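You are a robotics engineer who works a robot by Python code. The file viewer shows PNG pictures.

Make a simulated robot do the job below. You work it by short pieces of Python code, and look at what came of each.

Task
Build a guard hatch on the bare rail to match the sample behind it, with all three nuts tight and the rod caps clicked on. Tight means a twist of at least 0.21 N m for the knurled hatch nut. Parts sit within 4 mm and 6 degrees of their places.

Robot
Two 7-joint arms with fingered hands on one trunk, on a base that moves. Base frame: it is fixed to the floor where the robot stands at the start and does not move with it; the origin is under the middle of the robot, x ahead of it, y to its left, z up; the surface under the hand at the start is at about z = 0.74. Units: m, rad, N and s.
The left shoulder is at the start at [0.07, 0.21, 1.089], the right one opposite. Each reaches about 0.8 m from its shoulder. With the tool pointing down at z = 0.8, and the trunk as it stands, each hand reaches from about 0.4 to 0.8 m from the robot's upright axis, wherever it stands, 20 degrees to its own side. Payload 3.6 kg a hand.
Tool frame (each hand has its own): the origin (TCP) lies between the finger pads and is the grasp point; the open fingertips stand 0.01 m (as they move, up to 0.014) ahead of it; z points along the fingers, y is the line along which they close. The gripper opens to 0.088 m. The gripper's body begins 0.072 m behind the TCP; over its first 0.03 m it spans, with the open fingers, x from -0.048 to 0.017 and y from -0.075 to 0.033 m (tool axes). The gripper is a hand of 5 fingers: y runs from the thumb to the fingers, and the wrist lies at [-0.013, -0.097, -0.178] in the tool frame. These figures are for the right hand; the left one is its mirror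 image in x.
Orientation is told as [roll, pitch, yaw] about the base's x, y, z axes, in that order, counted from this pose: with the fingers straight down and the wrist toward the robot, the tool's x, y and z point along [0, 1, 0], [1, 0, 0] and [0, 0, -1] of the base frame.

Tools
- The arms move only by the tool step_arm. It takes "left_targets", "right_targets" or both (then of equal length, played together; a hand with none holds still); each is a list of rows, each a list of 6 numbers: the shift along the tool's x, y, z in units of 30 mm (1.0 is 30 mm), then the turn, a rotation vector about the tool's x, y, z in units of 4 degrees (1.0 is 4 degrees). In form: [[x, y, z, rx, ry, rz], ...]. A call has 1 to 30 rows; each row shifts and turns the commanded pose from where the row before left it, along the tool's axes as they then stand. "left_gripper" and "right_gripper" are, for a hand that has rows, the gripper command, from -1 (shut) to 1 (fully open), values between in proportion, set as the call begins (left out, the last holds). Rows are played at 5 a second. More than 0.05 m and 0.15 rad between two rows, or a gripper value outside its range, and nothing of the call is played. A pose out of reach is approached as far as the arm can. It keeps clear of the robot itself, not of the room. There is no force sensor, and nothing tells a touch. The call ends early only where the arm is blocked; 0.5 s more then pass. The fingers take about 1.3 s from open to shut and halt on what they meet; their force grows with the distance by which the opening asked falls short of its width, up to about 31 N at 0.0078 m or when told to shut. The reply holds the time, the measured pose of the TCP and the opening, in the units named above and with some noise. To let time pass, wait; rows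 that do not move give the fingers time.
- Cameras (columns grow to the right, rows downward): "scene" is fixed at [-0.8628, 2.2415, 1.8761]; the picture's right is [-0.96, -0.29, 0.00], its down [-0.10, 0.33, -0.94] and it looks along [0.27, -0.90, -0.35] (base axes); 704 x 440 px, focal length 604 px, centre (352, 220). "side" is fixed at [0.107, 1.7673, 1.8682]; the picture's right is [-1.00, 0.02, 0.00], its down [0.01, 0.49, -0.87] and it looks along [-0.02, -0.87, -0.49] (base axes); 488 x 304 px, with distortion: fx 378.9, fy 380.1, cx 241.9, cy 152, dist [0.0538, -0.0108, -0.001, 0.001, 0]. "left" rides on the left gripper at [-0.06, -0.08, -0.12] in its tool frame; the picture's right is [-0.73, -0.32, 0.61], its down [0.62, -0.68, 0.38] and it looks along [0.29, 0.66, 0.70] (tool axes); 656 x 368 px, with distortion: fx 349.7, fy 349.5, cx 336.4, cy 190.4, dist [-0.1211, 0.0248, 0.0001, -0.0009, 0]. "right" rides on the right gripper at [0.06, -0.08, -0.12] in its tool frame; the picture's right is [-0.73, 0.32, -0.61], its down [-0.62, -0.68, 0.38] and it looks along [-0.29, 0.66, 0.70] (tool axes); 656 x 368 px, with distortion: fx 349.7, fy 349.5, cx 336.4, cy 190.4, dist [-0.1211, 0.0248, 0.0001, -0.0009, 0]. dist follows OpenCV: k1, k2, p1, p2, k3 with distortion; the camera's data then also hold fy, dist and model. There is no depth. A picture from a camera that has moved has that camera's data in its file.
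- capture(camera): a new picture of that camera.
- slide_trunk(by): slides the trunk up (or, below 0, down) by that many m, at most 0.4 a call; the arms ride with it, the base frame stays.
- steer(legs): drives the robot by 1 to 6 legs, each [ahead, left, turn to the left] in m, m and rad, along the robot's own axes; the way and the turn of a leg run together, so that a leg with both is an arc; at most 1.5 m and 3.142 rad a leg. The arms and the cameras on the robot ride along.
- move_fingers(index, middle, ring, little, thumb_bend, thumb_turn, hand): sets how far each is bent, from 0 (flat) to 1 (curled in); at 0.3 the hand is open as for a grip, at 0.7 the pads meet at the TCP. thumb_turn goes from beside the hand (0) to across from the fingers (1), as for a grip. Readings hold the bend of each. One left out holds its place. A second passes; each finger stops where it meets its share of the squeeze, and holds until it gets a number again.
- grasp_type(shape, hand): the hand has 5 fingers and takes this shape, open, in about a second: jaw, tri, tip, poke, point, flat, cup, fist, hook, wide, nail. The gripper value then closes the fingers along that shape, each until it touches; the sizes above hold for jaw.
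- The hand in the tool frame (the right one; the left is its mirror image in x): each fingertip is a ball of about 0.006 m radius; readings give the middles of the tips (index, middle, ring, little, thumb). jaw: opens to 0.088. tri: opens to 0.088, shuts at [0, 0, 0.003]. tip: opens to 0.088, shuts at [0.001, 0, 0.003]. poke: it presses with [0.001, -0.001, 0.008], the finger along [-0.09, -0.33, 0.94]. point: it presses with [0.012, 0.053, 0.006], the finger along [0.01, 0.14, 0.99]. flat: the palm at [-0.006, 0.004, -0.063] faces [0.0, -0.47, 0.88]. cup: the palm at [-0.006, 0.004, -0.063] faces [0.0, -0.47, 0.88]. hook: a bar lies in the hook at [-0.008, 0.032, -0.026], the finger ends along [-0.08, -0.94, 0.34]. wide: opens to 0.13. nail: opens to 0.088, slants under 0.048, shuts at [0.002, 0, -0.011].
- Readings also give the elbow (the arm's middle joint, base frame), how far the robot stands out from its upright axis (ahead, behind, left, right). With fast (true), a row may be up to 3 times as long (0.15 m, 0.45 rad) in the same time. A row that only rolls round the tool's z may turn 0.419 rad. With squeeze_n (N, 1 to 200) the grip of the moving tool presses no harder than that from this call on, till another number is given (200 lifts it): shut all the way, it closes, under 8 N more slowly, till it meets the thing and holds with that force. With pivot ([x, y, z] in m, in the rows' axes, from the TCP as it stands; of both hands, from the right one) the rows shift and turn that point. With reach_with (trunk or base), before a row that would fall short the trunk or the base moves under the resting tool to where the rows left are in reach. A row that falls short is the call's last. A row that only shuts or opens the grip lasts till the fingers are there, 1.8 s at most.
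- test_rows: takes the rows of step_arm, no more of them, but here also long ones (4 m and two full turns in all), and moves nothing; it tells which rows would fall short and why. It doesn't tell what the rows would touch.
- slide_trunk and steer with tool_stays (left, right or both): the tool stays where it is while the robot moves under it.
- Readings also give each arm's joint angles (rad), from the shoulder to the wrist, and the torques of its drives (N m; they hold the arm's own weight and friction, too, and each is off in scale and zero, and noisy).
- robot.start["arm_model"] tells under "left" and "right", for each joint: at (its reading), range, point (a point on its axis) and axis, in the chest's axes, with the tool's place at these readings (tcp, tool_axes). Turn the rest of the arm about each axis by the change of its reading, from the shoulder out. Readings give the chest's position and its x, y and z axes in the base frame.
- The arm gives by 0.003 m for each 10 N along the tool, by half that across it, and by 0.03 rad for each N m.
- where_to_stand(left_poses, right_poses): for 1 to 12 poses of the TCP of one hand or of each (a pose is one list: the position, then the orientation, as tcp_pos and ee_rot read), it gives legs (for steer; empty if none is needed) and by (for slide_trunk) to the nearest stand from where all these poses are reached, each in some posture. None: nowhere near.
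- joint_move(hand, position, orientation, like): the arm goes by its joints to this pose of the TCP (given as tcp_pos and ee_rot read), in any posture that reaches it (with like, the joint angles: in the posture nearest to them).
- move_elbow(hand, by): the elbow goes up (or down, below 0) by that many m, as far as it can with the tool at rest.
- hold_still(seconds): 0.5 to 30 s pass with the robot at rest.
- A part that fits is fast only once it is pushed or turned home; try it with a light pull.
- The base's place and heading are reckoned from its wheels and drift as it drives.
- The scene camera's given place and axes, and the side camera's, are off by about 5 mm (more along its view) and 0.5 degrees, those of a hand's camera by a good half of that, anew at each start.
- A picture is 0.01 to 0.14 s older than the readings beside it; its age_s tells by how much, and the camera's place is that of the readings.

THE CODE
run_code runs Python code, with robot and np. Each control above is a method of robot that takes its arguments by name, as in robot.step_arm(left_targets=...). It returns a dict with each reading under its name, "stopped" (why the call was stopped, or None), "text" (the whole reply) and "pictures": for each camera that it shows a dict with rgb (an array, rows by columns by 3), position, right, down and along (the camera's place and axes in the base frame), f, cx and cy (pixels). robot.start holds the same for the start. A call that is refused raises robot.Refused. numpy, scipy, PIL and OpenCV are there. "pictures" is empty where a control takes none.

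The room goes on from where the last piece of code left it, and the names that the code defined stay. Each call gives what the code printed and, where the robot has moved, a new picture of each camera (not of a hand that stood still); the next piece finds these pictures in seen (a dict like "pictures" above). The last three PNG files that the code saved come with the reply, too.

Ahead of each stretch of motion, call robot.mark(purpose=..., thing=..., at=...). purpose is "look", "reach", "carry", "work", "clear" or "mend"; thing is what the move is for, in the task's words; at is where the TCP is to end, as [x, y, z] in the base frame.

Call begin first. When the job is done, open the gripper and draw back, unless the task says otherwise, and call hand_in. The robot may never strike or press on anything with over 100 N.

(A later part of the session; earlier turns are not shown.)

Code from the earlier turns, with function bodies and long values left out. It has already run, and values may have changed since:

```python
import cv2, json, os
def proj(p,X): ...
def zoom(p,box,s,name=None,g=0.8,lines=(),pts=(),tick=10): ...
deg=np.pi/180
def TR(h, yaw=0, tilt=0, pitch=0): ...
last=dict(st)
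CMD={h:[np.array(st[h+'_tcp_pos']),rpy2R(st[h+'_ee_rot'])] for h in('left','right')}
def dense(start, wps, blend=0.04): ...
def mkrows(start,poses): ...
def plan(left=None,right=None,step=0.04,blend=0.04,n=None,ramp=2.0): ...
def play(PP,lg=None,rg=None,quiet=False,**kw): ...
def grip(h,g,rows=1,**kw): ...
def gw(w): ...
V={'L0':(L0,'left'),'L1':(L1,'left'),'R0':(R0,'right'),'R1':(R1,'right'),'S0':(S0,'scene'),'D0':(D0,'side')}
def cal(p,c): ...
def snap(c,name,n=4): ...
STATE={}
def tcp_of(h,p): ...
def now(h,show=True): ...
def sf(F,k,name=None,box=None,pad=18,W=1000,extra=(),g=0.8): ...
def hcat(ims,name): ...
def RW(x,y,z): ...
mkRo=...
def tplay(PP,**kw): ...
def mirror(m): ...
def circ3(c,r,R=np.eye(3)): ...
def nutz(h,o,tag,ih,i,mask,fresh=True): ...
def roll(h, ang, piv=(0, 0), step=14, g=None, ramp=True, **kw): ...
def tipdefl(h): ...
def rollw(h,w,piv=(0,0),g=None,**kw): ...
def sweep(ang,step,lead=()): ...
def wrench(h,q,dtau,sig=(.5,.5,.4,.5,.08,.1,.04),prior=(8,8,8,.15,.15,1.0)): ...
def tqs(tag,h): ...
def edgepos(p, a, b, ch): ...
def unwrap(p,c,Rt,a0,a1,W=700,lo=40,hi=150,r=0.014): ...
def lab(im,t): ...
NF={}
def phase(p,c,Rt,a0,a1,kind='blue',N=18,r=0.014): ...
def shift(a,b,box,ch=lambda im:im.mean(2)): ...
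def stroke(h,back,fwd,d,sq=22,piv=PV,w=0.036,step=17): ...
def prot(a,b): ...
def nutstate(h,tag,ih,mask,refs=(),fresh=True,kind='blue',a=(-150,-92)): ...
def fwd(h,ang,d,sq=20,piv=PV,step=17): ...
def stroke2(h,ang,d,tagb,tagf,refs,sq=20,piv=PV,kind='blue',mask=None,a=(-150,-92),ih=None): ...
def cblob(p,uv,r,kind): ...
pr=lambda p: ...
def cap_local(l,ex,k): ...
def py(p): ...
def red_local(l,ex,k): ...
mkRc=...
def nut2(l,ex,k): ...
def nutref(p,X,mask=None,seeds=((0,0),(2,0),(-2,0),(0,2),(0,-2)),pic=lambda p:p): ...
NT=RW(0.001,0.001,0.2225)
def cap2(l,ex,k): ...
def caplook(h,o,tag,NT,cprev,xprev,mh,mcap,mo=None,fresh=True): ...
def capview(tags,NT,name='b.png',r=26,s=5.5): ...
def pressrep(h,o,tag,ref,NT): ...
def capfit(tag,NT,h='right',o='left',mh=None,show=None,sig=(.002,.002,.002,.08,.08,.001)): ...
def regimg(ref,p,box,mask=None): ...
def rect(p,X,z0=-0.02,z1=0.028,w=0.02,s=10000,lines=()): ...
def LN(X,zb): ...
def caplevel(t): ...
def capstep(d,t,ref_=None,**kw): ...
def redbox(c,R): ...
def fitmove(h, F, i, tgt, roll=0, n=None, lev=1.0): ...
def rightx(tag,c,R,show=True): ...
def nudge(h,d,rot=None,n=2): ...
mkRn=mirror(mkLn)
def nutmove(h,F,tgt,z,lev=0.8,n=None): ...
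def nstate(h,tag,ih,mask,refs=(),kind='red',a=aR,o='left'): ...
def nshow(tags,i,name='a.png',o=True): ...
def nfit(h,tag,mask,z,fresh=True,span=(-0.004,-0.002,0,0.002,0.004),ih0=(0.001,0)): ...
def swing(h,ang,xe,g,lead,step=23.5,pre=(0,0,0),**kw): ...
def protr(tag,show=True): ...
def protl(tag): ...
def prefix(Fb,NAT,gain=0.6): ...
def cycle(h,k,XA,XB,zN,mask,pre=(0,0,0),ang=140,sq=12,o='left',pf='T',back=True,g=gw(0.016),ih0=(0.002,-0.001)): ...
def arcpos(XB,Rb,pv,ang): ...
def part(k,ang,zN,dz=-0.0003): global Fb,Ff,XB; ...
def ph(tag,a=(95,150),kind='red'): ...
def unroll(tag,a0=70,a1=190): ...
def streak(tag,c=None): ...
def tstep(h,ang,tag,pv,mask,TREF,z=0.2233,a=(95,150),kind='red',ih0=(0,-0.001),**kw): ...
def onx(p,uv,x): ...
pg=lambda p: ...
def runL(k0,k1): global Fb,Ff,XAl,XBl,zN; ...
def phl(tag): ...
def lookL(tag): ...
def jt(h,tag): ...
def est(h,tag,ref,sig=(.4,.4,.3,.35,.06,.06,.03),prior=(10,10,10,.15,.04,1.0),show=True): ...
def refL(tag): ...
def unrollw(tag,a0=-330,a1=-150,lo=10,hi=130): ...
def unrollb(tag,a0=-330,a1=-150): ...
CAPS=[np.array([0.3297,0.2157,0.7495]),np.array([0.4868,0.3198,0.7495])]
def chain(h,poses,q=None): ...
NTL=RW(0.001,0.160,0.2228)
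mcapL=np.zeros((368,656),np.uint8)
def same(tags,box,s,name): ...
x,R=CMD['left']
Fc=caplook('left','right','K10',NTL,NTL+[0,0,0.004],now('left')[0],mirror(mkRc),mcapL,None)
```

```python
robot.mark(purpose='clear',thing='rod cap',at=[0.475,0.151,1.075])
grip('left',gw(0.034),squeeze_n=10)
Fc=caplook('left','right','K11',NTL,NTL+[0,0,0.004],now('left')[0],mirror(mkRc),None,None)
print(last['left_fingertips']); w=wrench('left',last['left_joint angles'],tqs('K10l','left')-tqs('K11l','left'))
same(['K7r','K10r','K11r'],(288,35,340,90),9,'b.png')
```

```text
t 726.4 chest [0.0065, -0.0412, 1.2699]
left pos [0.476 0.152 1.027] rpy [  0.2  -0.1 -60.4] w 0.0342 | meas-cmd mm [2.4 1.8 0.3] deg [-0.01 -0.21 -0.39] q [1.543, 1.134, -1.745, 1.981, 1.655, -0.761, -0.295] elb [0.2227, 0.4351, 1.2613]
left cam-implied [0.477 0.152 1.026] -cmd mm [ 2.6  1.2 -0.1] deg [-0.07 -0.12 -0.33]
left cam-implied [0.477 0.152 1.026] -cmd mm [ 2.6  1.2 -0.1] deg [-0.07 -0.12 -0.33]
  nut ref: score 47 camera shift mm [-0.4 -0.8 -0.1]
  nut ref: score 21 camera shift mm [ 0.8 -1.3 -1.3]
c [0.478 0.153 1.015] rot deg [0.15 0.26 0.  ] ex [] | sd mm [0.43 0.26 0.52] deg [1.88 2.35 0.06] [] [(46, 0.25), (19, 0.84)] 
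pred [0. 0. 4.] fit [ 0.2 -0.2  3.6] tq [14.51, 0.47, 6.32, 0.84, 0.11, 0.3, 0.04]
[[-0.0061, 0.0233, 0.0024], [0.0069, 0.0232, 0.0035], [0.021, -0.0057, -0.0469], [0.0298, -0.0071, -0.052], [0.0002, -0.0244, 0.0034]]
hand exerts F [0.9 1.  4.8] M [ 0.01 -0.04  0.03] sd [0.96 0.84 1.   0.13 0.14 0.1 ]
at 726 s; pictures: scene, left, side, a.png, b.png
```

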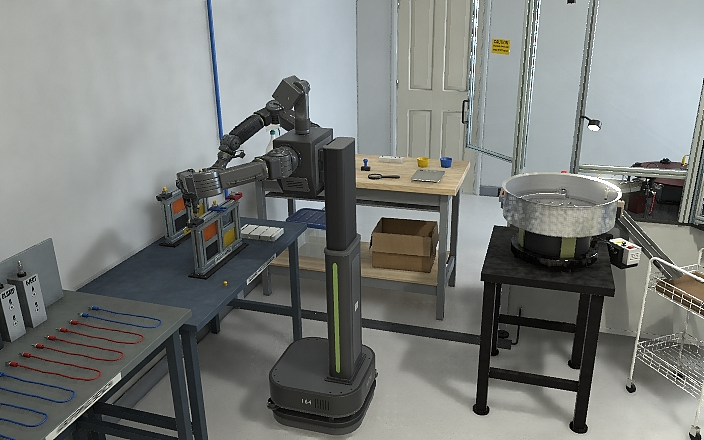

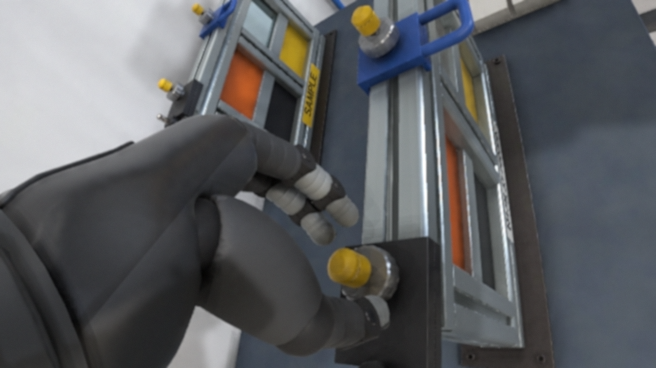

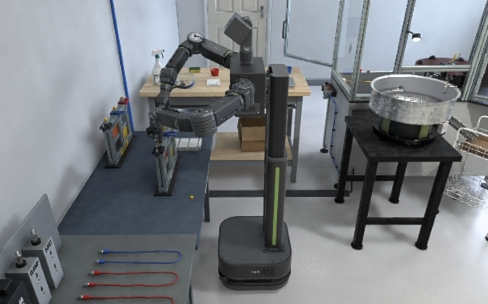

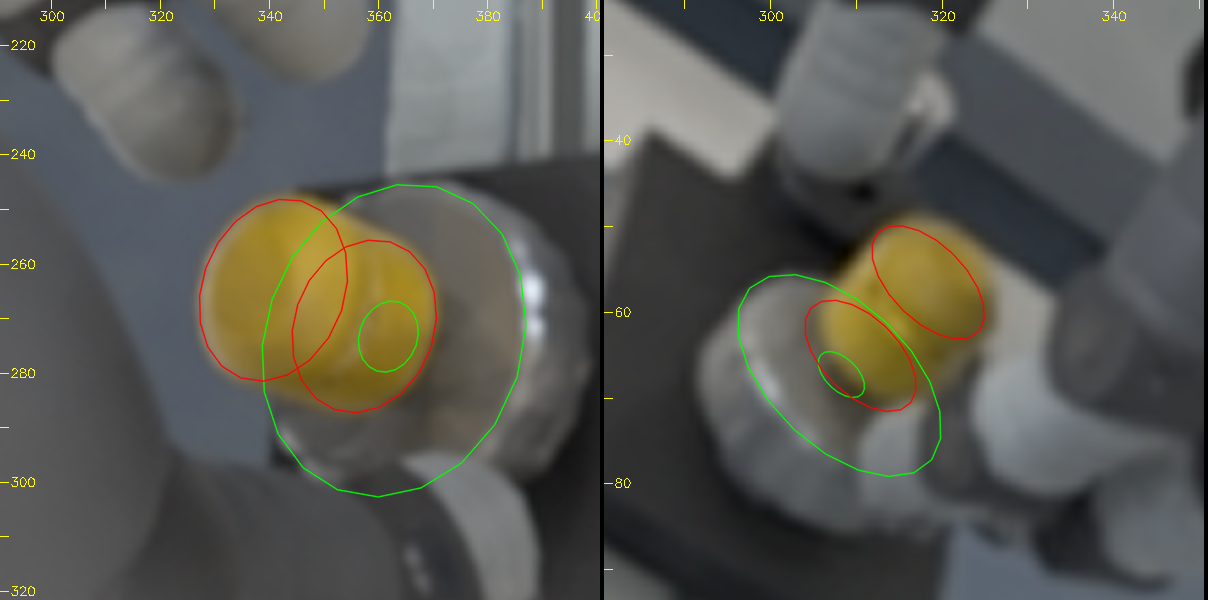

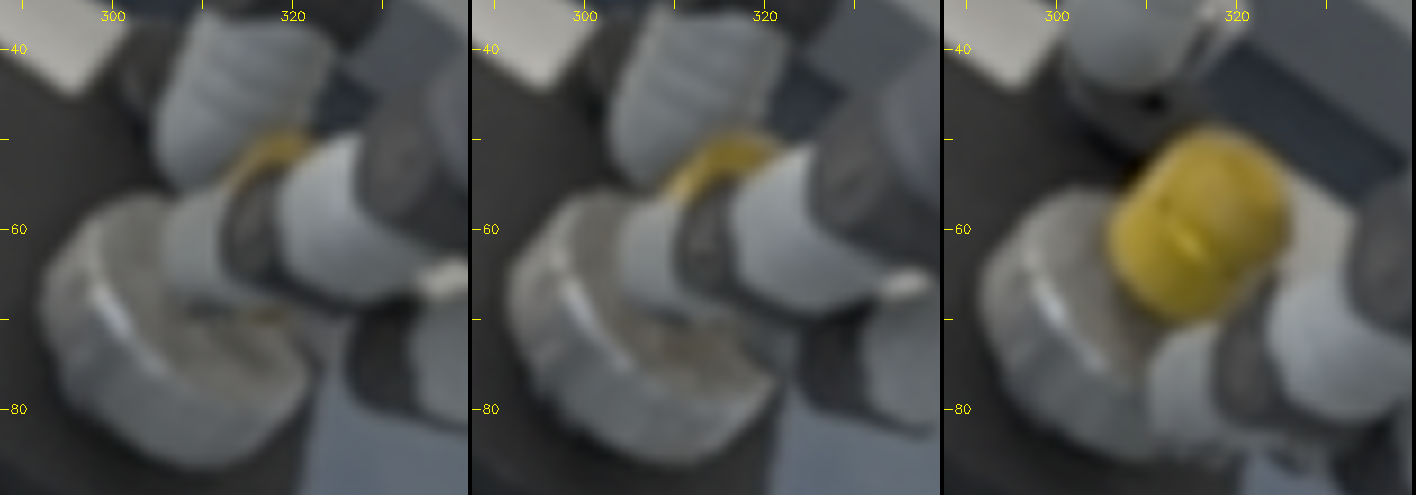

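```python
C=CAPS[0]; yw=-35; x0,R0=CMD['left']; base=np.array(last['robot x, y, heading']); zt=last['chest position'][2]
W=[(x0+[0,0,0.05],R0),(np.array([0.395,0.205,1.062]),TR('left',-52)),(np.r_[C[:2]+[0.012,0.004],0.93],TR('left',yw)),(np.r_[C[:2]+[-0.002,0],0.785],TR('left',yw))]
xr,Rr=CMD['right']; WR=[(np.array([0.466,-0.37,1.09]),Rr)]
PP=plan(left=W,right=WR,blend=0.035,step=0.035)
q=chain('left',PP['left']); chain('right',PP['right'])
print(np.round([p_[0] for p_ in PP['left']],3))
print(robot.test_rows(left_targets=mkrows(CMD['left'],PP['left']),right_targets=mkrows(CMD['right'],PP['right']))['text'][:200])
NTR=RW(0.0015,-0.160,0.223); print(NTR)
for yy in (-20,-30):
    f,L=dense(PP['left'][-1],[(np.r_[C[:2],0.86],None),(np.array([0.37,0.15,1.02]),TR('left',-33)),(np.array([0.43,-0.07,1.085]),TR('left',yy)),(np.r_[NTR[:2],1.075],TR('left',yy)),(np.r_[NTR[:2],1.02],TR('left',yy))])
    chain('left',[f(u*L) for u in np.linspace(0,1,22)],q)
```

```text
0 [0.474 0.151 1.035] err 0.0 marg 0.52 4 [ 1.48  1.15 -1.65  2.    1.63 -0.81 -0.27]
3 [0.433 0.179 1.069] err 0.0 marg 0.34 4 [ 1.44  1.34 -1.51  2.18  1.62 -0.9  -0.18]
6 [0.375 0.211 1.012] err 0.0 marg 0.15 4 [ 1.16  1.57 -1.48  2.37  1.31 -0.7   0.04]
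9 [0.342 0.219 0.918] err 0.0 marg 0.17 4 [ 0.78  1.54 -1.51  2.35  0.59 -0.51  0.63]
12 [0.331 0.217 0.818] err 0.0 marg 0.41 4 [ 0.45  1.34 -1.42  2.1   0.15 -0.41  0.91]
14 [0.328 0.216 0.785] err 0.0 marg 0.52 4 [ 0.34  1.26 -1.34  1.99  0.07 -0.38  0.94]
0 [ 0.466 -0.056  1.085] err 0.0 marg 0.57 4 [ 1.81  0.65 -1.88  1.94  1.7  -0.7  -0.01]
3 [ 0.466 -0.124  1.086] err 0.0 marg 0.52 4 [ 1.62  0.88 -1.65  1.99  1.69 -0.88 -0.19]
6 [ 0.466 -0.198  1.087] err 0.0 marg 0.45 6 [ 1.55  1.07 -1.57  1.98  1.81 -0.96 -0.43]
9 [ 0.466 -0.272  1.088] err 0.0 marg 0.37 6 [ 1.52  1.23 -1.53  1.92  1.94 -1.04 -0.67]
12 [ 0.466 -0.345  1.09 ] err 0.0 marg 0.27 6 [ 1.52  1.34 -1.52  1.79  2.06 -1.14 -0.91]
14 [ 0.466 -0.37   1.09 ] err 0.0 marg 0.23 6 [ 1.52  1.36 -1.53  1.74  2.09 -1.18 -0.99]
[[0.474 0.151 1.035]
 [0.473 0.151 1.059]
 [0.46  0.161 1.073]
 [0.433 0.179 1.069]
 [0.407 0.196 1.061]
 [0.388 0.206 1.042]
 [0.375 0.211 1.012]
 [0.362 0.214 0.981]
 [0.35  0.217 0.95 ]
 [0.342 0.219 0.918]
 [0.337 0.218 0.885]
 [0.334 0.218 0.852]
 [0.331 0.217 0.818]
 [0.329 0.216 0.793]
 [0.328 0.216 0.785]]
every row is in reach
left fingertips at the last pose, as now bent (base frame): [[0.345, 0.199, 0.782], [0.353, 0.21, 0.782], [0.338, 0.238, 0.832], [0.342, 0.246, 0.837], [0.311, 0.232, 0.782]]
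rig
[ 0.477 -0.167  1.011]
0 [0.328 0.216 0.785] err 0.0 marg 0.52 4 [ 0.32  1.26 -1.32  1.99  0.08 -0.38  0.92]
3 [0.334 0.208 0.876] err 0.0 marg 0.24 4 [ 0.42  1.43 -1.26  2.28  0.37 -0.52  0.76]
6 [0.355 0.174 0.96 ] err 0.0 marg 0.05 4 [ 0.57  1.43 -1.12  2.46  0.67 -0.79  0.67]
9 [0.377 0.124 1.027] err 0.0081 marg 0.0 4 [ 0.9   1.24 -1.16  2.51  0.83 -1.12  0.78]
12 [0.4   0.038 1.053] err 0.0 marg 0.07 4 [ 1.61  0.85 -1.78  2.44  0.83 -1.2   1.3 ]
15 [ 0.424 -0.048  1.078] err 0.0 marg 0.28 4 [ 1.98  0.4  -2.01  2.23  1.   -1.09  1.67]
18 [ 0.46  -0.133  1.079] err 0.0 marg 0.37 6 [ 1.96  0.12 -1.99  1.9   1.12 -1.05  1.64]
21 [ 0.477 -0.167  1.02 ] err 0.0 marg 0.35 6 [ 1.75  0.01 -1.98  1.71  0.99 -1.07  1.62]
0 [0.328 0.216 0.785] err 0.0 marg 0.52 4 [ 0.32  1.26 -1.32  1.99  0.08 -0.38  0.92]
3 [0.334 0.208 0.876] err 0.0 marg 0.24 4 [ 0.42  1.43 -1.26  2.28  0.37 -0.52  0.76]
6 [0.355 0.174 0.96 ] err 0.0 marg 0.05 4 [ 0.57  1.43 -1.12  2.46  0.67 -0.79  0.67]
9 [0.377 0.124 1.027] err 0.0058 marg 0.0 4 [ 0.9   1.25 -1.15  2.51  0.85 -1.11  0.75]
12 [0.4   0.038 1.053] err 0.0 marg 0.08 4 [ 1.54  0.88 -1.71  2.43  0.85 -1.17  1.15]
15 [ 0.424 -0.048  1.078] err 0.0 marg 0.28 4 [ 1.87  0.49 -1.92  2.23  0.98 -1.06  1.44]
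18 [ 0.46  -0.133  1.079] err 0.0 marg 0.41 6 [ 1.88  0.19 -1.92  1.91  1.09 -1.01  1.42]
21 [ 0.477 -0.167  1.02 ] err 0.0 marg 0.41 6 [ 1.68  0.08 -1.91  1.72  0.95 -1.01  1.4 ]
at 726 s; pictures: scene, side
```

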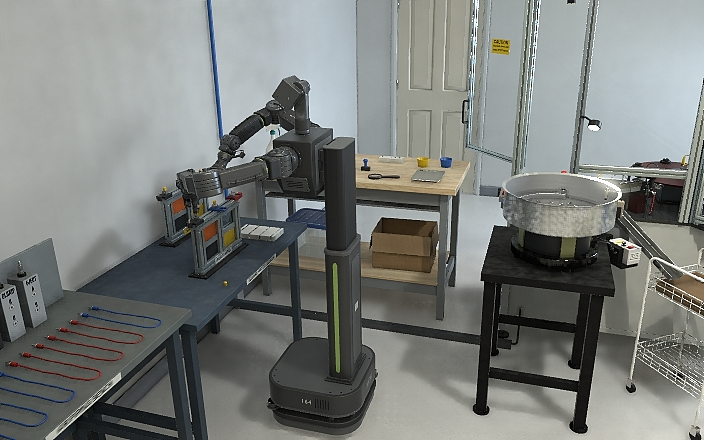

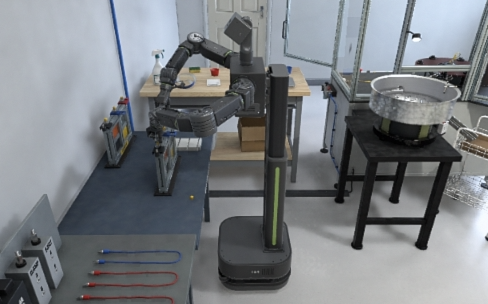

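```python
rows=sorted([(STATE[k][0]['time_s'],k) for k in STATE if 380<STATE[k][0]['time_s']<431 and V[k][1] in('left','right')])
for t,k in rows:
    h=V[k][1]; L=STATE[k][0]
    print(k,h,t,np.round(np.array(L[h+'_tcp_pos'])*1e3),round(L[h+'_ee_rot'][2]/deg,1),'w',L[h+'_width'],L[h+'_joint torques'])
```

```text
N23l left 383.1 [ 479.   -6. 1011.] -127.9 w 0.0191 [21.73, 0.35, 6.19, -0.04, 0.32, -0.15, 0.01]
N24l left 385.9 [ 474.   -9. 1009.] 12.1 w 0.0371 [17.67, 0.54, 5.5, -0.45, -0.3, -0.25, 0.04]
N24r right 385.9 [ 468. -220. 1099.] 75.5 w 0.0659 [6.82, -1.15, 7.7, -0.49, 0.28, 0.3, 0.0]
N25l left 390.4 [ 478.   -6. 1008.] -128.1 w 0.0198 [21.14, -0.97, 6.26, 1.26, 0.8, -0.24, 0.11]
N26l left 393.2 [ 475.   -6. 1010.] 12.1 w 0.0358 [18.82, 0.36, 5.0, -0.61, -0.27, -0.27, 0.01]
N27l left 396.4 [ 476.   -8. 1007.] -37.8 w 0.0201 [19.78, 0.37, 5.93, -1.42, -0.45, 0.0, 0.02]
N28l left 398.3 [ 476.   -6. 1008.] -127.8 w 0.0201 [20.88, 0.37, 6.45, -0.56, 0.23, -0.02, -0.03]
N29l left 400.8 [ 475.   -7. 1010.] 11.9 w 0.0351 [19.01, 0.25, 5.17, -0.12, -0.29, -0.24, 0.06]
N30l left 403.7 [ 476.   -5. 1010.] -127.7 w 0.0188 [23.37, -0.26, 7.13, 0.13, 0.42, 0.39, -0.03]
N31l left 406.3 [ 477.   -8. 1009.] 12.3 w 0.0355 [19.15, 0.27, 5.19, -0.68, -0.27, -0.24, -0.01]
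N32l left 409.9 [ 473.   -5. 1009.] -127.8 w 0.017 [25.9, -0.15, 8.29, -2.73, -0.1, 1.12, -0.37]
N33l left 412.0 [ 476.   -7. 1009.] -82.8 w 0.0369 [18.32, -0.45, 6.12, -0.72, 0.16, 0.21, -0.01]
N34l left 413.6 [ 478.   -7. 1010.] -82.8 w 0.017 [17.78, -0.19, 6.36, 0.98, 0.45, 0.01, 0.1]
N35l left 415.0 [ 477.   -5. 1008.] -104.9 w 0.0157 [17.07, -1.51, 5.74, 2.88, 0.87, -0.7, 0.08]
N36l left 416.4 [ 470.   -4. 1008.] -128.5 w 0.015 [31.03, 4.38, 9.95, -8.57, -1.6, 2.7, -0.57]
N36r right 416.4 [ 467. -218. 1100.] 75.5 w 0.0659 [6.87, -0.86, 7.67, -0.51, 0.26, 0.28, 0.02]
N37l left 418.6 [ 477.   -7. 1008.] -72.9 w 0.0386 [19.47, 0.3, 5.68, -0.46, 0.0, 0.28, 0.06]
N38l left 421.7 [ 474.   -7. 1010.] -102.8 w 0.0206 [21.03, -0.54, 6.96, 0.29, 0.24, 0.47, -0.04]
N39l left 423.1 [ 474.   -5. 1008.] -127.3 w 0.0201 [24.24, -0.8, 7.58, -1.72, -0.15, 1.2, -0.46]
C0l left 430.7 [587. 332. 866.] 30.0 w 0.0658 [18.05, 1.08, 5.1, -0.71, -0.3, -0.04, 0.06]
C0r right 430.7 [ 488. -317. 1001.] -0.1 w 0.0323 [6.05, -0.06, 7.06, 0.31, -0.31, 0.19, 0.01]
at 726 s; pictures: none, as the robot has not moved
```

```python
ref=np.mean([tqs(t,'left') for t in('N23l','N25l','N28l')],0); print(ref)
for t in('N23l','N25l','N28l','N30l','N32l','N36l','N39l'):
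    w=est('left',t,ref)
    x,R=tcp_of('left',V[t][0]); r=R.T@(NT-x); print('    nut in tool',np.round(r*1e3,1),'twist about rod',round(w[5]-(r[0]*w[1]-r[1]*w[0]),3))
print('left nut'); 
rows=sorted([(STATE[k][0]['time_s'],k) for k in STATE if k[0]=='U' and V[k][1]=='left' and STATE[k][0]['time_s']>670])
for t,k in rows:
    L=STATE[k][0]; h='left'; print(k,t,round(L[h+'_ee_rot'][2]/deg,1),'w',L[h+'_width'],L[h+'_joint torques'])
print(np.round(jt('left','N39l'),3))
```

```text
[21.25  -0.083  6.3    0.22   0.45  -0.137  0.03 ]
N23l tool F [ 0.1 -1.  -0.4] M [-0.    0.    0.01] sdMz 0.041 res [ 0.16  0.03 -0.14  0.05  0.01  0.   -0.  ]
    nut in tool [-0.1 -1.1 -1.8] twist about rod 0.011
N25l tool F [-0.9  2.2 -0.3] M [ 0.08  0.   -0.03] sdMz 0.041 res [ 0.27 -0.08 -0.13  0.24 -0.01  0.01  0.  ]
    nut in tool [-0.8  0.6 -2.5] twist about rod -0.033
N28l tool F [ 0.8 -1.2  0.7] M [-0.07 -0.    0.02] sdMz 0.041 res [-0.43  0.05  0.27 -0.29  0.   -0.01 -0.  ]
    nut in tool [ 1.2 -0.6 -4.1] twist about rod 0.023
N30l tool F [ 2.6 -0.3 -2. ] M [ 0.1   0.   -0.01] sdMz 0.041 res [ 0.64 -0.02 -0.4   0.48 -0.01  0.02  0.  ]
    nut in tool [-0.5 -0.8 -1.5] twist about rod -0.008
N32l tool F [ 7.5 -4.  -4.1] M [ 0.02 -0.01  0.21] sdMz 0.041 res [ 0.8  -0.75 -0.69 -0.6   0.03 -0.01 -0.  ]
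    nut in tool [ 3.8 -3.2 -3.8] twist about rod 0.207
N36l tool F [ 16.  -16.   -7.7] M [-0.25 -0.    0.02] sdMz 0.041 res [ 0.93 -0.44 -1.15 -1.13  0.09  0.   -0.01]
    nut in tool [ 7.7 -4.6 -2.2] twist about rod 0.065
N39l tool F [ 7.9 -2.  -0.7] M [ 0.04 -0.    0.3 ] sdMz 0.041 res [ 0.71 -0.43 -0.57 -0.18  0.01  0.   -0.  ]
    nut in tool [ 3.4 -1.6 -2.1] twist about rod 0.299
left nut
U10f 672.3 -124.9 w 0.0199 [19.41, -0.71, 6.56, -0.17, 0.47, 0.0, -0.05]
U11b 674.6 14.7 w 0.035 [14.76, -0.99, 5.43, 0.28, -0.32, -0.12, 0.0]
U11f 677.3 -125.0 w 0.0205 [21.58, -1.41, 7.28, -0.16, 0.62, 0.42, -0.16]
U12b 679.5 14.7 w 0.0361 [14.86, -1.05, 5.65, 0.34, -0.4, -0.11, 0.06]
U12f 682.1 -124.9 w 0.021 [20.83, -1.65, 7.66, -1.12, 0.33, 0.74, -0.27]
U13b 684.3 14.6 w 0.0361 [14.64, -0.81, 5.8, 0.68, -0.29, -0.09, 0.02]
U13c 686.2 -40.2 w 0.0211 [14.13, -2.06, 6.58, 1.78, 0.21, 0.67, -0.03]
U13d 687.1 -49.0 w 0.0209 [13.63, -2.04, 6.38, 1.62, 0.23, 0.49, -0.09]
U13e 688.6 -94.1 w 0.0184 [12.57, 0.08, 3.71, 4.3, 1.18, -2.0, 0.31]
U13g 689.7 -103.0 w 0.0181 [11.01, 0.29, 1.82, 5.07, 1.17, -2.49, 0.46]
U14b 691.5 -60.4 w 0.0358 [14.62, -1.08, 6.52, 0.68, 0.17, 0.33, 0.03]
U14f 693.6 -86.1 w 0.0189 [15.25, -2.11, 6.51, 2.84, 0.97, -0.43, 0.01]
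U14o 695.1 -86.2 w 0.0365 [16.79, 0.16, 6.26, 0.24, 0.29, 0.14, 0.05]
U15b 696.3 -102.4 w 0.0365 [18.3, 0.86, 6.03, 0.44, 0.3, 0.09, 0.07]
U15f 698.4 -124.8 w 0.0204 [19.0, -1.24, 5.84, 1.19, 0.62, -0.28, -0.06]
U15o 700.0 -125.1 w 0.0363 [19.13, -0.08, 5.96, 0.13, 0.38, -0.09, 0.03]
U16b 701.4 -98.1 w 0.0363 [16.65, 0.65, 6.42, 0.55, 0.37, 0.07, -0.02]
U16c 703.1 -98.2 w 0.0203 [16.93, -0.92, 6.38, 1.14, 0.62, 0.08, 0.08]
U16d 704.1 -111.2 w 0.0199 [16.35, -1.17, 5.66, 1.88, 0.88, -0.63, 0.13]
U16e 704.9 -117.6 w 0.0199 [17.73, -0.88, 6.09, 1.6, 0.87, -0.78, 0.02]
U16g 705.5 -124.7 w 0.0197 [17.53, -1.49, 5.93, 1.69, 0.86, -0.62, -0.14]
U16h 706.3 -131.1 w 0.0176 [21.14, 2.61, 5.12, -0.88, -0.24, -0.85, 0.17]
U16o 707.6 -131.4 w 0.0376 [19.19, -0.24, 5.85, -0.45, 0.4, -0.18, 0.02]
[[ 0.209 -0.159 -0.4    0.61   0.793  0.003]
 [-0.108 -0.425  0.001  0.011 -0.005 -1.   ]
 [ 0.236  0.11  -0.334 -0.434  0.901 -0.009]
 [-0.179  0.315 -0.01  -0.238 -0.105  0.966]
 [-0.029  0.166 -0.093 -0.917 -0.303 -0.259]
 [ 0.199  0.024  0.001 -0.094  0.795 -0.599]
 [-0.03   0.01  -0.008 -0.    -0.602 -0.799]]
at 726 s; pictures: none, as the robot has not moved
```

```python
NTRt=RW(0.0015,-0.160,0.223)
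for t in('T16b','T16f','T17a','T17b','T18b','T18c','T18d','T18e','T18g','T19f','T19o'):
    h=V[t][1]; L,Cm=STATE[t]; x,R=tcp_of(h,V[t][0])
    print(t,h,L['time_s'],'yaw',round(L[h+'_ee_rot'][2]/deg,1),'w',L[h+'_width'],'z cmd/cam',round(Cm[h][0][2]*1e3,1),round(x[2]*1e3,1),'nut in tool',np.round(R.T@(NTRt-x)*1e3,1),L[h+'_joint torques'],np.round(np.array(L[h+'_fingertips'])[[0,1,4]]*1e3).astype(int).tolist())
for t in('U16b','U16c','U16d','U16e','U16g','U16h','U16o'):
    h='left'; L,Cm=STATE[t]; x,R=tcp_of(h,V[t][0])
    print(t,'nut in tool',np.round(R.T@(NTL-x)*1e3,1),np.round(np.array(L[h+'_fingertips'])[[0,1,4]]*1e3).astype(int).tolist())
for t in('U16c','U16d','U16e','U16g','U16h'):
    y0,y1,y=[STATE[k][0]['left_ee_rot'][2] for k in('U16b','U16o',t)]; f=(y-y0)/(y1-y0); est('left',t,(1-f)*tqs('U16b','left')+f*tqs('U16o','left'))
```

```text
T16b right 590.3 yaw 34.8 w 0.0351 z cmd/cam 1011.5 1009.2 nut in tool [-0.3 -3.8 -2.2] [7.92, -1.39, 6.58, -0.29, -0.21, 0.15, 0.04] [[8, 22, 5], [-7, 24, 4], [-1, -25, 2]]
T16f right 592.5 yaw -14.9 w 0.019 z cmd/cam 1012.3 1010.6 nut in tool [-3.5 -2.2 -0.9] [8.44, 1.1, 5.27, -1.37, -0.5, -1.16, -0.03] [[8, 12, 1], [-8, 15, 4], [1, -19, 2]]
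T17a right 593.5 yaw -23.1 w 0.0182 z cmd/cam 1012.3 1010.9 nut in tool [-6.7 -2.1 -0.5] [8.68, 1.32, 3.57, -0.95, 0.1, -1.23, -0.09] [[6, 10, 2], [-8, 15, 4], [5, -15, 2]]
T17b right 594.5 yaw -31.1 w 0.0191 z cmd/cam 1012.3 1010.7 nut in tool [-7.7 -2.2 -0.8] [8.17, 0.65, 3.75, -0.3, 0.35, -1.1, -0.14] [[7, 12, 3], [-8, 16, 3], [1, -17, 3]]
T18b right 596.4 yaw 16.7 w 0.0359 z cmd/cam 1012.1 1009.3 nut in tool [ 0.3 -6.1 -2.2] [7.43, -1.07, 6.97, -0.25, -0.31, 0.06, 0.09] [[7, 24, 3], [-7, 23, 4], [0, -25, 4]]
T18c right 597.5 yaw 16.6 w 0.0223 z cmd/cam 1012.1 1009.8 nut in tool [ 2.4 -2.  -1.7] [8.24, -1.57, 8.31, -0.72, -0.82, 0.28, 0.16] [[7, 16, 3], [-8, 15, 3], [-1, -18, 1]]
T18d right 598.4 yaw 7.8 w 0.02 z cmd/cam 1012.1 1009.8 nut in tool [ 0.3 -2.2 -1.6] [8.34, -0.74, 7.81, -1.18, -0.91, -0.2, 0.16] [[8, 15, 3], [-8, 15, 2], [-1, -19, 2]]
T18e right 599.4 yaw -1.0 w 0.0195 z cmd/cam 1012.1 1009.6 nut in tool [-0.4 -2.9 -1.8] [8.62, 0.12, 7.57, -1.24, -1.07, -0.43, 0.18] [[8, 15, 3], [-7, 14, 4], [-3, -18, 2]]
T18g right 600.1 yaw -9.5 w 0.019 z cmd/cam 1012.1 1009.3 nut in tool [-1.6 -1.4 -2.2] [8.33, 0.49, 6.54, -1.34, -0.58, -0.77, 0.25] [[8, 15, 3], [-7, 14, 4], [-3, -18, 2]]
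T19f right 601.5 yaw -28.3 w 0.0175 z cmd/cam 1012.1 1011.4 nut in tool [-1.2 -0.6 -0.1] [9.2, 0.37, 5.39, -1.4, -0.37, -0.75, 0.35] [[9, 15, 3], [-7, 14, 4], [-3, -17, 2]]
T19o right 603.1 yaw -28.6 w 0.0361 z cmd/cam 1012.1 1010.4 nut in tool [-0.2 -1.7 -1. ] [8.45, -0.15, 6.04, -0.46, -0.36, -0.18, 0.05] [[9, 24, 4], [-8, 24, 3], [0, -25, 2]]
U16b nut in tool [-0.8 -1.5 -2.8] [[-7, 23, 3], [8, 24, 2], [0, -25, 2]]
U16c nut in tool [-1.2  0.3 -3.6] [[-8, 16, 3], [8, 14, 2], [-1, -17, 2]]
U16d nut in tool [-2.3 -0.6 -1.6] [[-7, 16, 3], [8, 15, 2], [-4, -17, 2]]
U16e nut in tool [-2.7  0.4 -2.5] [[-7, 16, 3], [8, 13, 3], [-5, -17, 2]]
U16g nut in tool [-3.  -0.  -3.9] [[-7, 16, 3], [8, 13, 3], [-5, -17, 2]]
U16h nut in tool [-4.8 -2.5 -3.1] [[-7, 15, 3], [8, 9, 1], [12, -3, -4]]
U16o nut in tool [-2.4 -1.4 -1.5] [[-7, 24, 3], [7, 24, 4], [-1, -26, 2]]
U16c tool F [-0.5  2.4 -0. ] M [ 0.17 -0.01 -0.06] sdMz 0.042 res [ 0.46 -0.7  -0.17 -0.13 -0.02 -0.02  0.01]
U16d tool F [-3.2  3.7  0.5] M [ 0.15 -0.01  0.01] sdMz 0.041 res [-0.01 -0.45  0.17  0.01 -0.03 -0.01  0.01]
U16e tool F [-3.   3.  -1.4] M [ 0.12 -0.01  0.15] sdMz 0.041 res [ 0.01 -0.27  0.14  0.12 -0.02 -0.01  0.01]
U16g tool F [-1.3  4.1  0.4] M [ 0.09 -0.    0.3 ] sdMz 0.041 res [-0.16 -0.05  0.26  0.23 -0.02 -0.    0.  ]
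U16h tool F [-4.1 -4.2 -3.2] M [ 0.07  0.01 -0.07] sdMz 0.04 res [ 0.7   0.47 -0.45  0.77 -0.    0.03 -0.  ]
at 726 s; pictures: none, as the robot has not moved
```

```python
xr,Rr=CMD['right']; Rn=TR('right',55)
xe=np.r_[NT[:2],1.0118]-Rn@[0,-0.0015,0]-np.array([0.002,-0.001,0])
W=[(np.r_[xe[:2],1.072],Rn),(xe,Rn)]
PP=plan(right=W,blend=0.02,step=0.025)
print(np.round([p_[0] for p_ in PP['right']],3)); chain('right',PP['right'])
robot.mark(purpose='reach',thing='middle nut',at=[float(v) for v in xe])
tplay(PP,rg=gw(0.040),squeeze_n=20)
x,R=now('right'); p=snap('right','W1r',n=10); q=snap('left','W1l',n=10)
print('nut in tool',R.T@(NT-x)*1e3,last['right_fingertips'],last['right_joint torques'])
ims=[]
for pp,r in((p,60),(q,40)):
    u=proj(pp,NT)[0]; ims.append(zoom(pp,(u[0]-r,u[1]-r,u[0]+r,u[1]+r),300/r,lines=[circ3(NT,0.0132)]))
hcat(ims,'a.png')
```

```text
[[ 0.467 -0.047  1.084]
 [ 0.468 -0.039  1.082]
 [ 0.471 -0.029  1.079]
 [ 0.473 -0.018  1.076]
 [ 0.475 -0.008  1.071]
 [ 0.476 -0.004  1.057]
 [ 0.476 -0.004  1.034]
 [ 0.476 -0.004  1.017]
 [ 0.476 -0.004  1.012]]
0 [ 0.467 -0.047  1.084] err 0.0 marg 0.58 4 [ 1.82  0.62 -1.89  1.93  1.67 -0.69  0.04]
3 [ 0.473 -0.018  1.076] err 0.0 marg 0.57 6 [ 1.65  0.55 -1.72  1.93  1.34 -0.84  0.43]
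6 [ 0.476 -0.004  1.034] err 0.0 marg 0.55 6 [ 1.53  0.49 -1.72  1.9   1.13 -0.87  0.61]
8 [ 0.476 -0.004  1.012] err 0.0 marg 0.55 6 [ 1.46  0.49 -1.7   1.89  1.07 -0.87  0.6 ]
t 728.6 chest [0.0058, -0.0413, 1.2677]
right pos [ 0.481 -0.005  1.012] rpy [-0.3 -0.1 54.6] w 0.0388 | meas-cmd mm [ 5.1 -1.5  0.1] deg [-0.12 -0.27 -0.4 ] q [1.897, 0.346, -2.204, 1.888, 1.119, -0.476, 0.925] elb [0.3608, -0.3298, 1.347]
right cam-implied [ 0.481 -0.005  1.012] -cmd mm [ 5.6 -1.6  0.6] deg [-0.24 -0.25 -0.34]
nut in tool [ 3.286 -3.041  1.42 ] [[0.0064, 0.0262, 0.0035], [-0.007, 0.0259, 0.0032], [-0.021, -0.0065, -0.0461], [-0.0309, -0.0065, -0.0515], [-0.0013, -0.0267, 0.003]] [8.9, 0.22, 6.94, -1.12, -0.21, 0.19, 0.1]
at 729 s; pictures: scene, right, side, a.png
```

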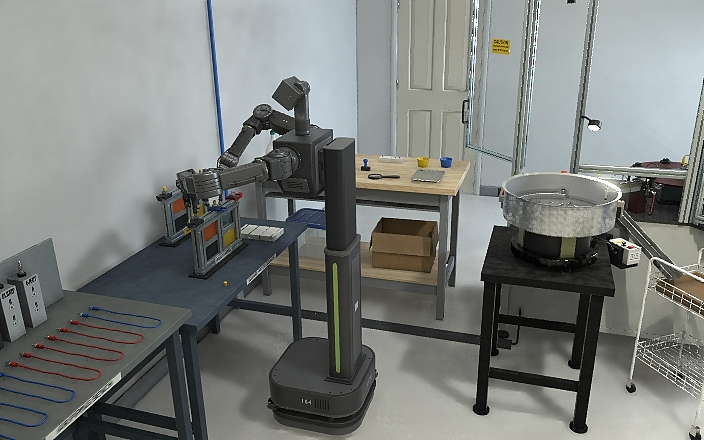

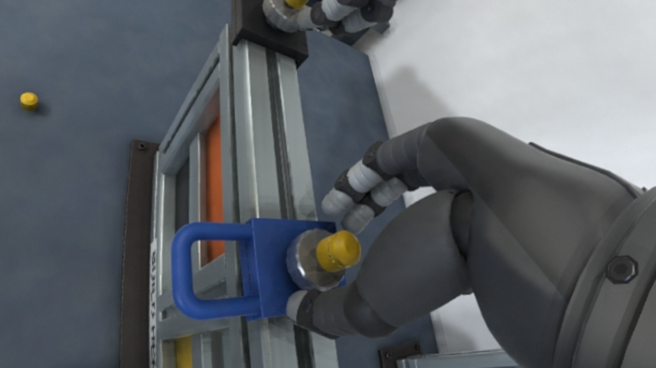

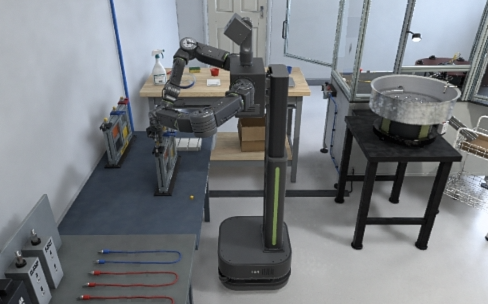

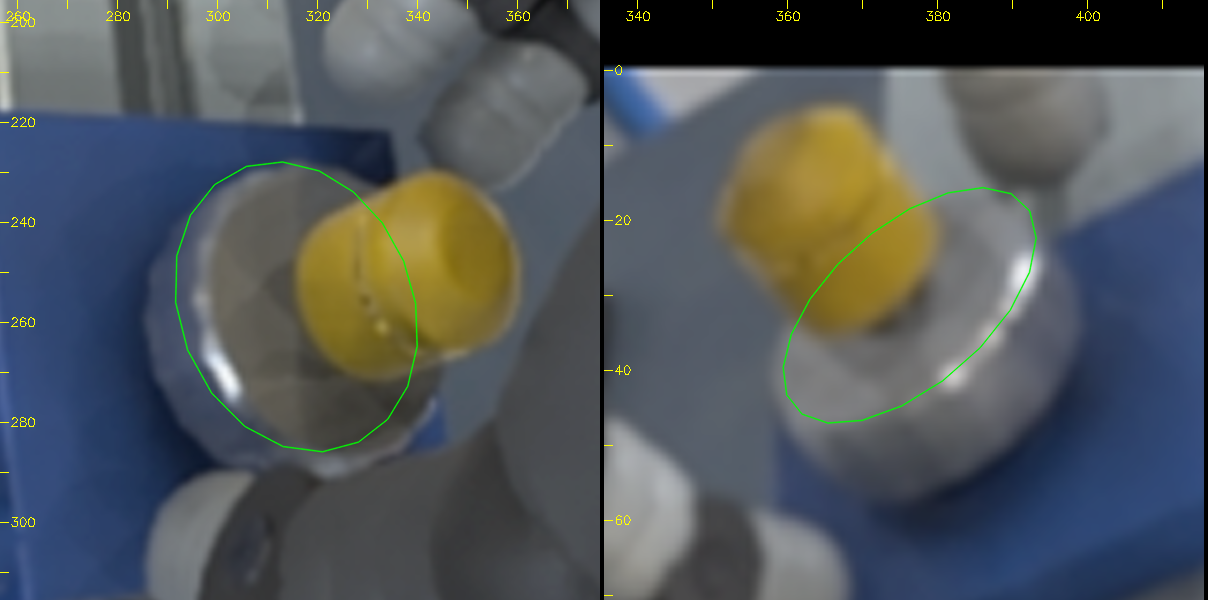

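```python
def ymask(p,base_=None,d=5):
    im=p['rgb'].astype(np.float32); f=(np.minimum(im[...,0],im[...,1])-im[...,2])/(im.sum(2)+30)
    m=cv2.dilate((f>0.12).astype(np.uint8),np.ones((d,d),np.uint8))
    return m if base_ is None else np.maximum(m,(base_>0).astype(np.uint8))
def nfitM(tag,fresh=False,base_=None):
    if fresh: snap('right',tag,n=10)
    p=cal(*V[tag]); F=nfit('right',tag,ymask(p,base_),0.2228,fresh=False,span=(-0.003,-0.0015,0,0.0015,0.003),ih0=(0.0005,-0.002)); return F
F=nfitM('W1r',base_=mkRo); hcat([sf(F,0,W=500)],'a.png')
for t in ('T18b','T18c','T18d','T18e','T18g','T19f','T19o','T16b','T16f'):
    if t in NF: print(t,np.round(NF[t]['ih']*1e3,1))
for t in ('U16b','U16c','U16d','U16e','U16g','U16o','U15b','U15f','U14b','U14f'):
    if t in NF: print(t,np.round(NF[t]['ih']*1e3,1))
```

```text
W1r sc 59 in hand [ 0.7 -2.   0.5] rail [  3.7   0.4 223.4] tips [[6.4, 26.2, 3.5], [-7.0, 25.9, 3.2], [-1.3, -26.7, 3.0]] tq [8.9, 0.22, 6.94, -1.12, -0.21, 0.19, 0.1]
T18b [ 0.2 -3.6 -3.4]
T18c [ 0.  -0.6 -2.3]
T18d [-0.1 -1.1 -2.5]
T18e [-0.4 -1.2 -2.2]
T18g [-0.8 -1.1 -2.8]
T19f [-0.9 -0.1 -1.5]
T19o [ 0.6 -1.7 -2.3]
T16b [-0.7 -3.1 -2.6]
T16f [-3.4 -1.4 -1.9]
U16b [-1.8 -1.4 -3.2]
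U16c [-1.7 -0.9 -3.9]
U16d [-2.1 -0.1 -2.1]
U16e [-2.7 -0.6 -2.7]
U16g [-2.8 -0.8 -3.2]
U16o [-2.7 -1.5 -1.2]
U15b [-0.2 -2.1 -3.5]
U15f [-0.9 -0.9 -3.7]
U14b [-1.1 -0.9 -3.1]
U14f [-1.7 -0.1 -1.8]
at 729 s; pictures: a.png
```

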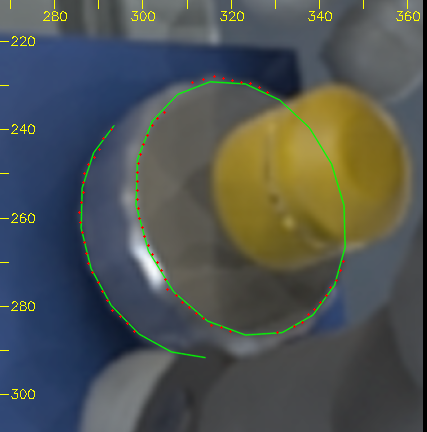

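```python
nudge('right',CMD['right'][1]@[0.3,-0.6,3.0],n=1)
F=nfitM('W2r',True,mkRo); snap('left','W2l',n=10)
if abs(F['ih'][0])<0.002 and F['ih'][2]<-0.001:
    robot.mark(purpose='work',thing='middle nut',at=[float(v) for v in CMD['right'][0]])
    grip('right',gw(0.0125),squeeze_n=20)
    F=nfitM('W3r',True,mkRn); snap('left','W3l',n=10); est('right','W3r','W2r')
pp=cal(*V['W3r' if 'W3r' in V else 'W2r']); q=cal(*V['W3l' if 'W3l' in V else 'W2l'])
hcat([zoom(pp,(260,190,390,320),4.5),zoom(q,(330,0,420,80),7)],'a.png')
```

```text
t 729.1 chest [0.0058, -0.0412, 1.2677]
right pos [ 0.481 -0.005  1.009] rpy [-0.2  0.  54.7] w 0.0388 | meas-cmd mm [ 5.3 -0.9 -0.1] deg [-0.13 -0.19 -0.28] q [1.885, 0.346, -2.203, 1.887, 1.1, -0.482, 0.935] elb [0.3622, -0.333, 1.341]
W2r sc 51 in hand [ 0.2 -2.5 -3.6] rail [  3.4   1.5 222.5] tips [[6.4, 26.2, 3.5], [-7.0, 25.9, 3.2], [-1.3, -26.7, 3.0]] tq [8.81, 0.15, 6.92, -0.93, -0.21, 0.2, 0.11]
t 730.5 chest [0.0062, -0.0416, 1.2676]
right pos [ 0.48  -0.007  1.008] rpy [-0.4  0.1 54.7] w 0.0207 | meas-cmd mm [ 4.5 -3.2 -0.7] deg [-0.28 -0.29 -0.34] q [1.885, 0.347, -2.204, 1.887, 1.1, -0.482, 0.934] elb [0.3622, -0.333, 1.341]
W3r sc 49 in hand [ 1.  -0.2 -3.9] rail [  3.1   0.1 222.8] tips [[6.7, 14.8, 1.7], [-7.7, 13.8, 2.5], [-0.3, -17.7, 1.3]] tq [9.71, -0.62, 9.33, -1.28, -0.43, 0.82, 0.22]
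W3r tool F [ 1.   4.1 -2. ] M [ 0.03 -0.01  0.03] sdMz 0.044 res [-0.3  -0.1   0.36  0.24 -0.03 -0.04  0.  ]
at 731 s; pictures: scene, right, side, a.png
```

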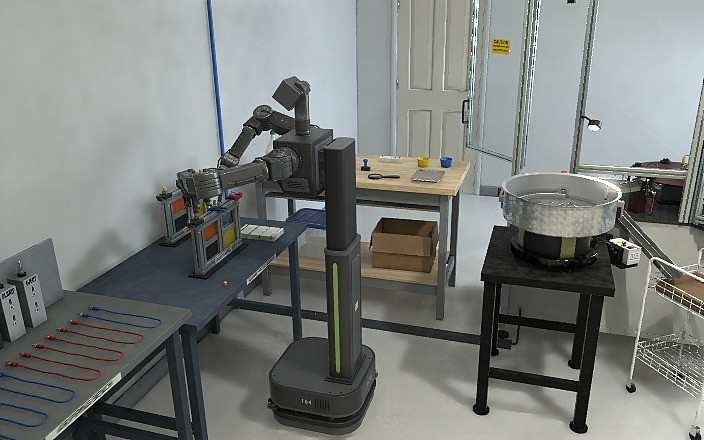

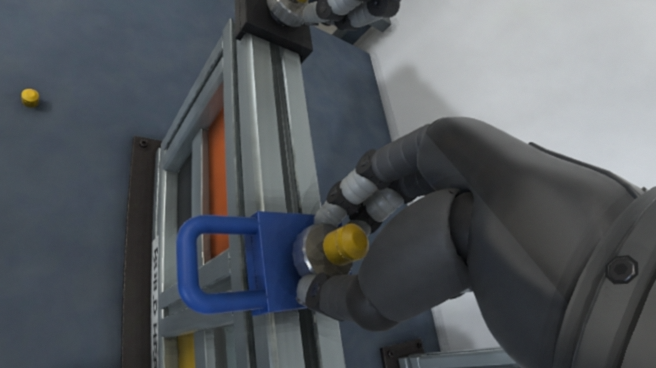

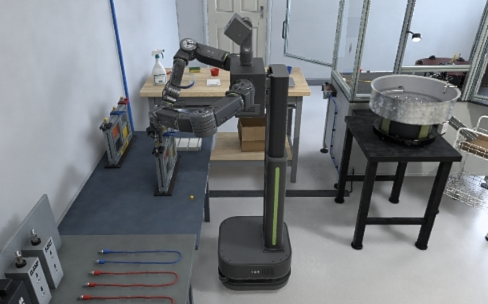

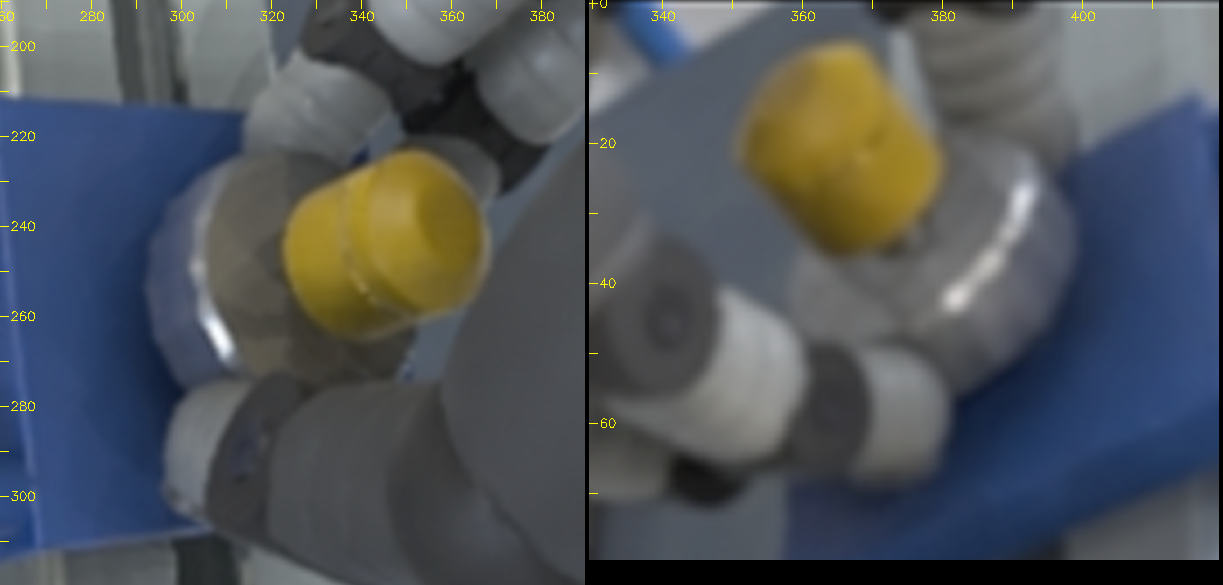

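```python
rollw('right',[6,7,5],piv=(0.0005,-0.0015))
F=nfitM('W4r',True,mkRn); snap('left','W4l',n=10); est('right','W4r','W2r')
pp=cal(*V['W4r']); q=cal(*V['W4l'])
hcat([zoom(pp,(260,190,390,320),4.5),zoom(q,(330,0,420,80),7)],'a.png')
```

```text
t 731.7
right pos [ 0.479 -0.006  1.007] rpy [ 0.1 -0.2 36.8] w 0.0194 | meas-cmd mm [ 3.6 -1.3 -1.6] deg [ 0.15 -0.1  -0.22] q [1.808, 0.353, -2.101, 1.951, 0.888, -0.778, 1.351] elb [0.3666, -0.3307, 1.3212]
W4r sc 44 in hand [-1.1  0.5 -3.6] rail [  3.6   1.  222.8] tips [[7.9, 14.7, 2.0], [-7.4, 14.9, 1.1], [-2.4, -17.1, 2.3]] tq [9.52, -0.55, 8.05, -1.25, -0.53, 0.28, 0.22]
W4r tool F [ 0.5  2.2 -1. ] M [-0.05 -0.02  0.09] sdMz 0.042 res [-0.13 -0.64  0.16  0.35 -0.03 -0.05  0.  ]
at 732 s; pictures: scene, right, side, a.png
```

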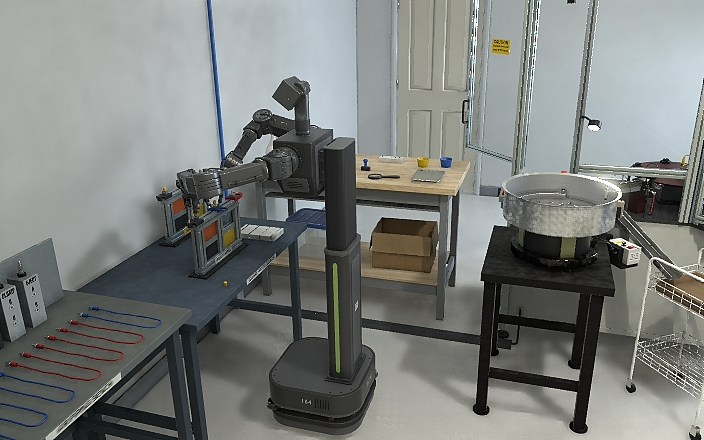

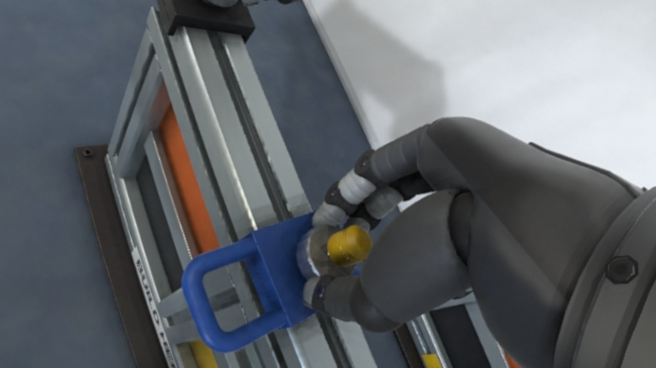

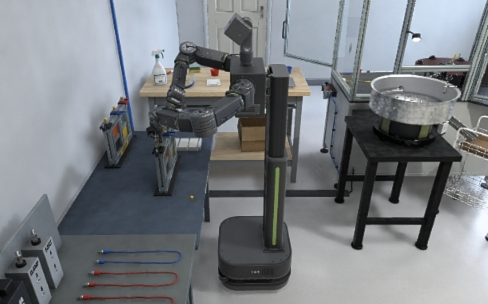

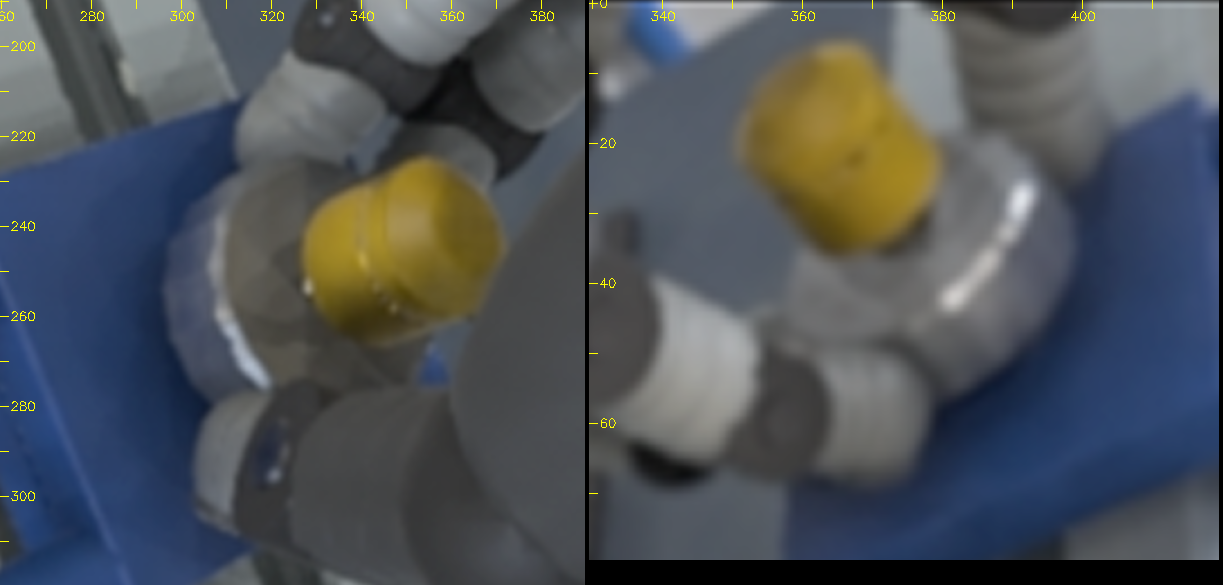

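```python
rollw('right',[5,4],piv=(0.0005,-0.0015))
F=nfitM('W5r',True,mkRn); snap('left','W5l',n=10); est('right','W5r','W2r')
pp=cal(*V['W5r'])
hcat([zoom(pp,(260,190,390,320),4)]+[zoom(cal(*V[t]),(350,10,405,65),7) for t in('W3l','W4l','W5l')],'a.png')
```

```text
t 732.8
right pos [ 0.479 -0.006  1.007] rpy [ 0.1 -0.1 28.1] w 0.0204 | meas-cmd mm [ 3.5 -0.9 -1.7] deg [ 0.08 -0.02  0.07] q [1.784, 0.332, -2.068, 1.963, 0.86, -0.916, 1.501] elb [0.3673, -0.3269, 1.3168]
W5r sc 37 in hand [-1.1 -0.1 -4.4] rail [  2.9   0.7 222.8] tips [[7.2, 15.1, 1.3], [-8.2, 14.8, 2.0], [0.4, -17.2, 2.4]] tq [8.88, 0.68, 7.39, -1.14, -0.33, -0.03, 0.22]
W5r tool F [-0.6  0.2 -1. ] M [-0.07 -0.01  0.15] sdMz 0.042 res [-0.5   0.05  0.26  0.24 -0.02 -0.03  0.  ]
at 733 s; pictures: scene, right, side, a.png
```

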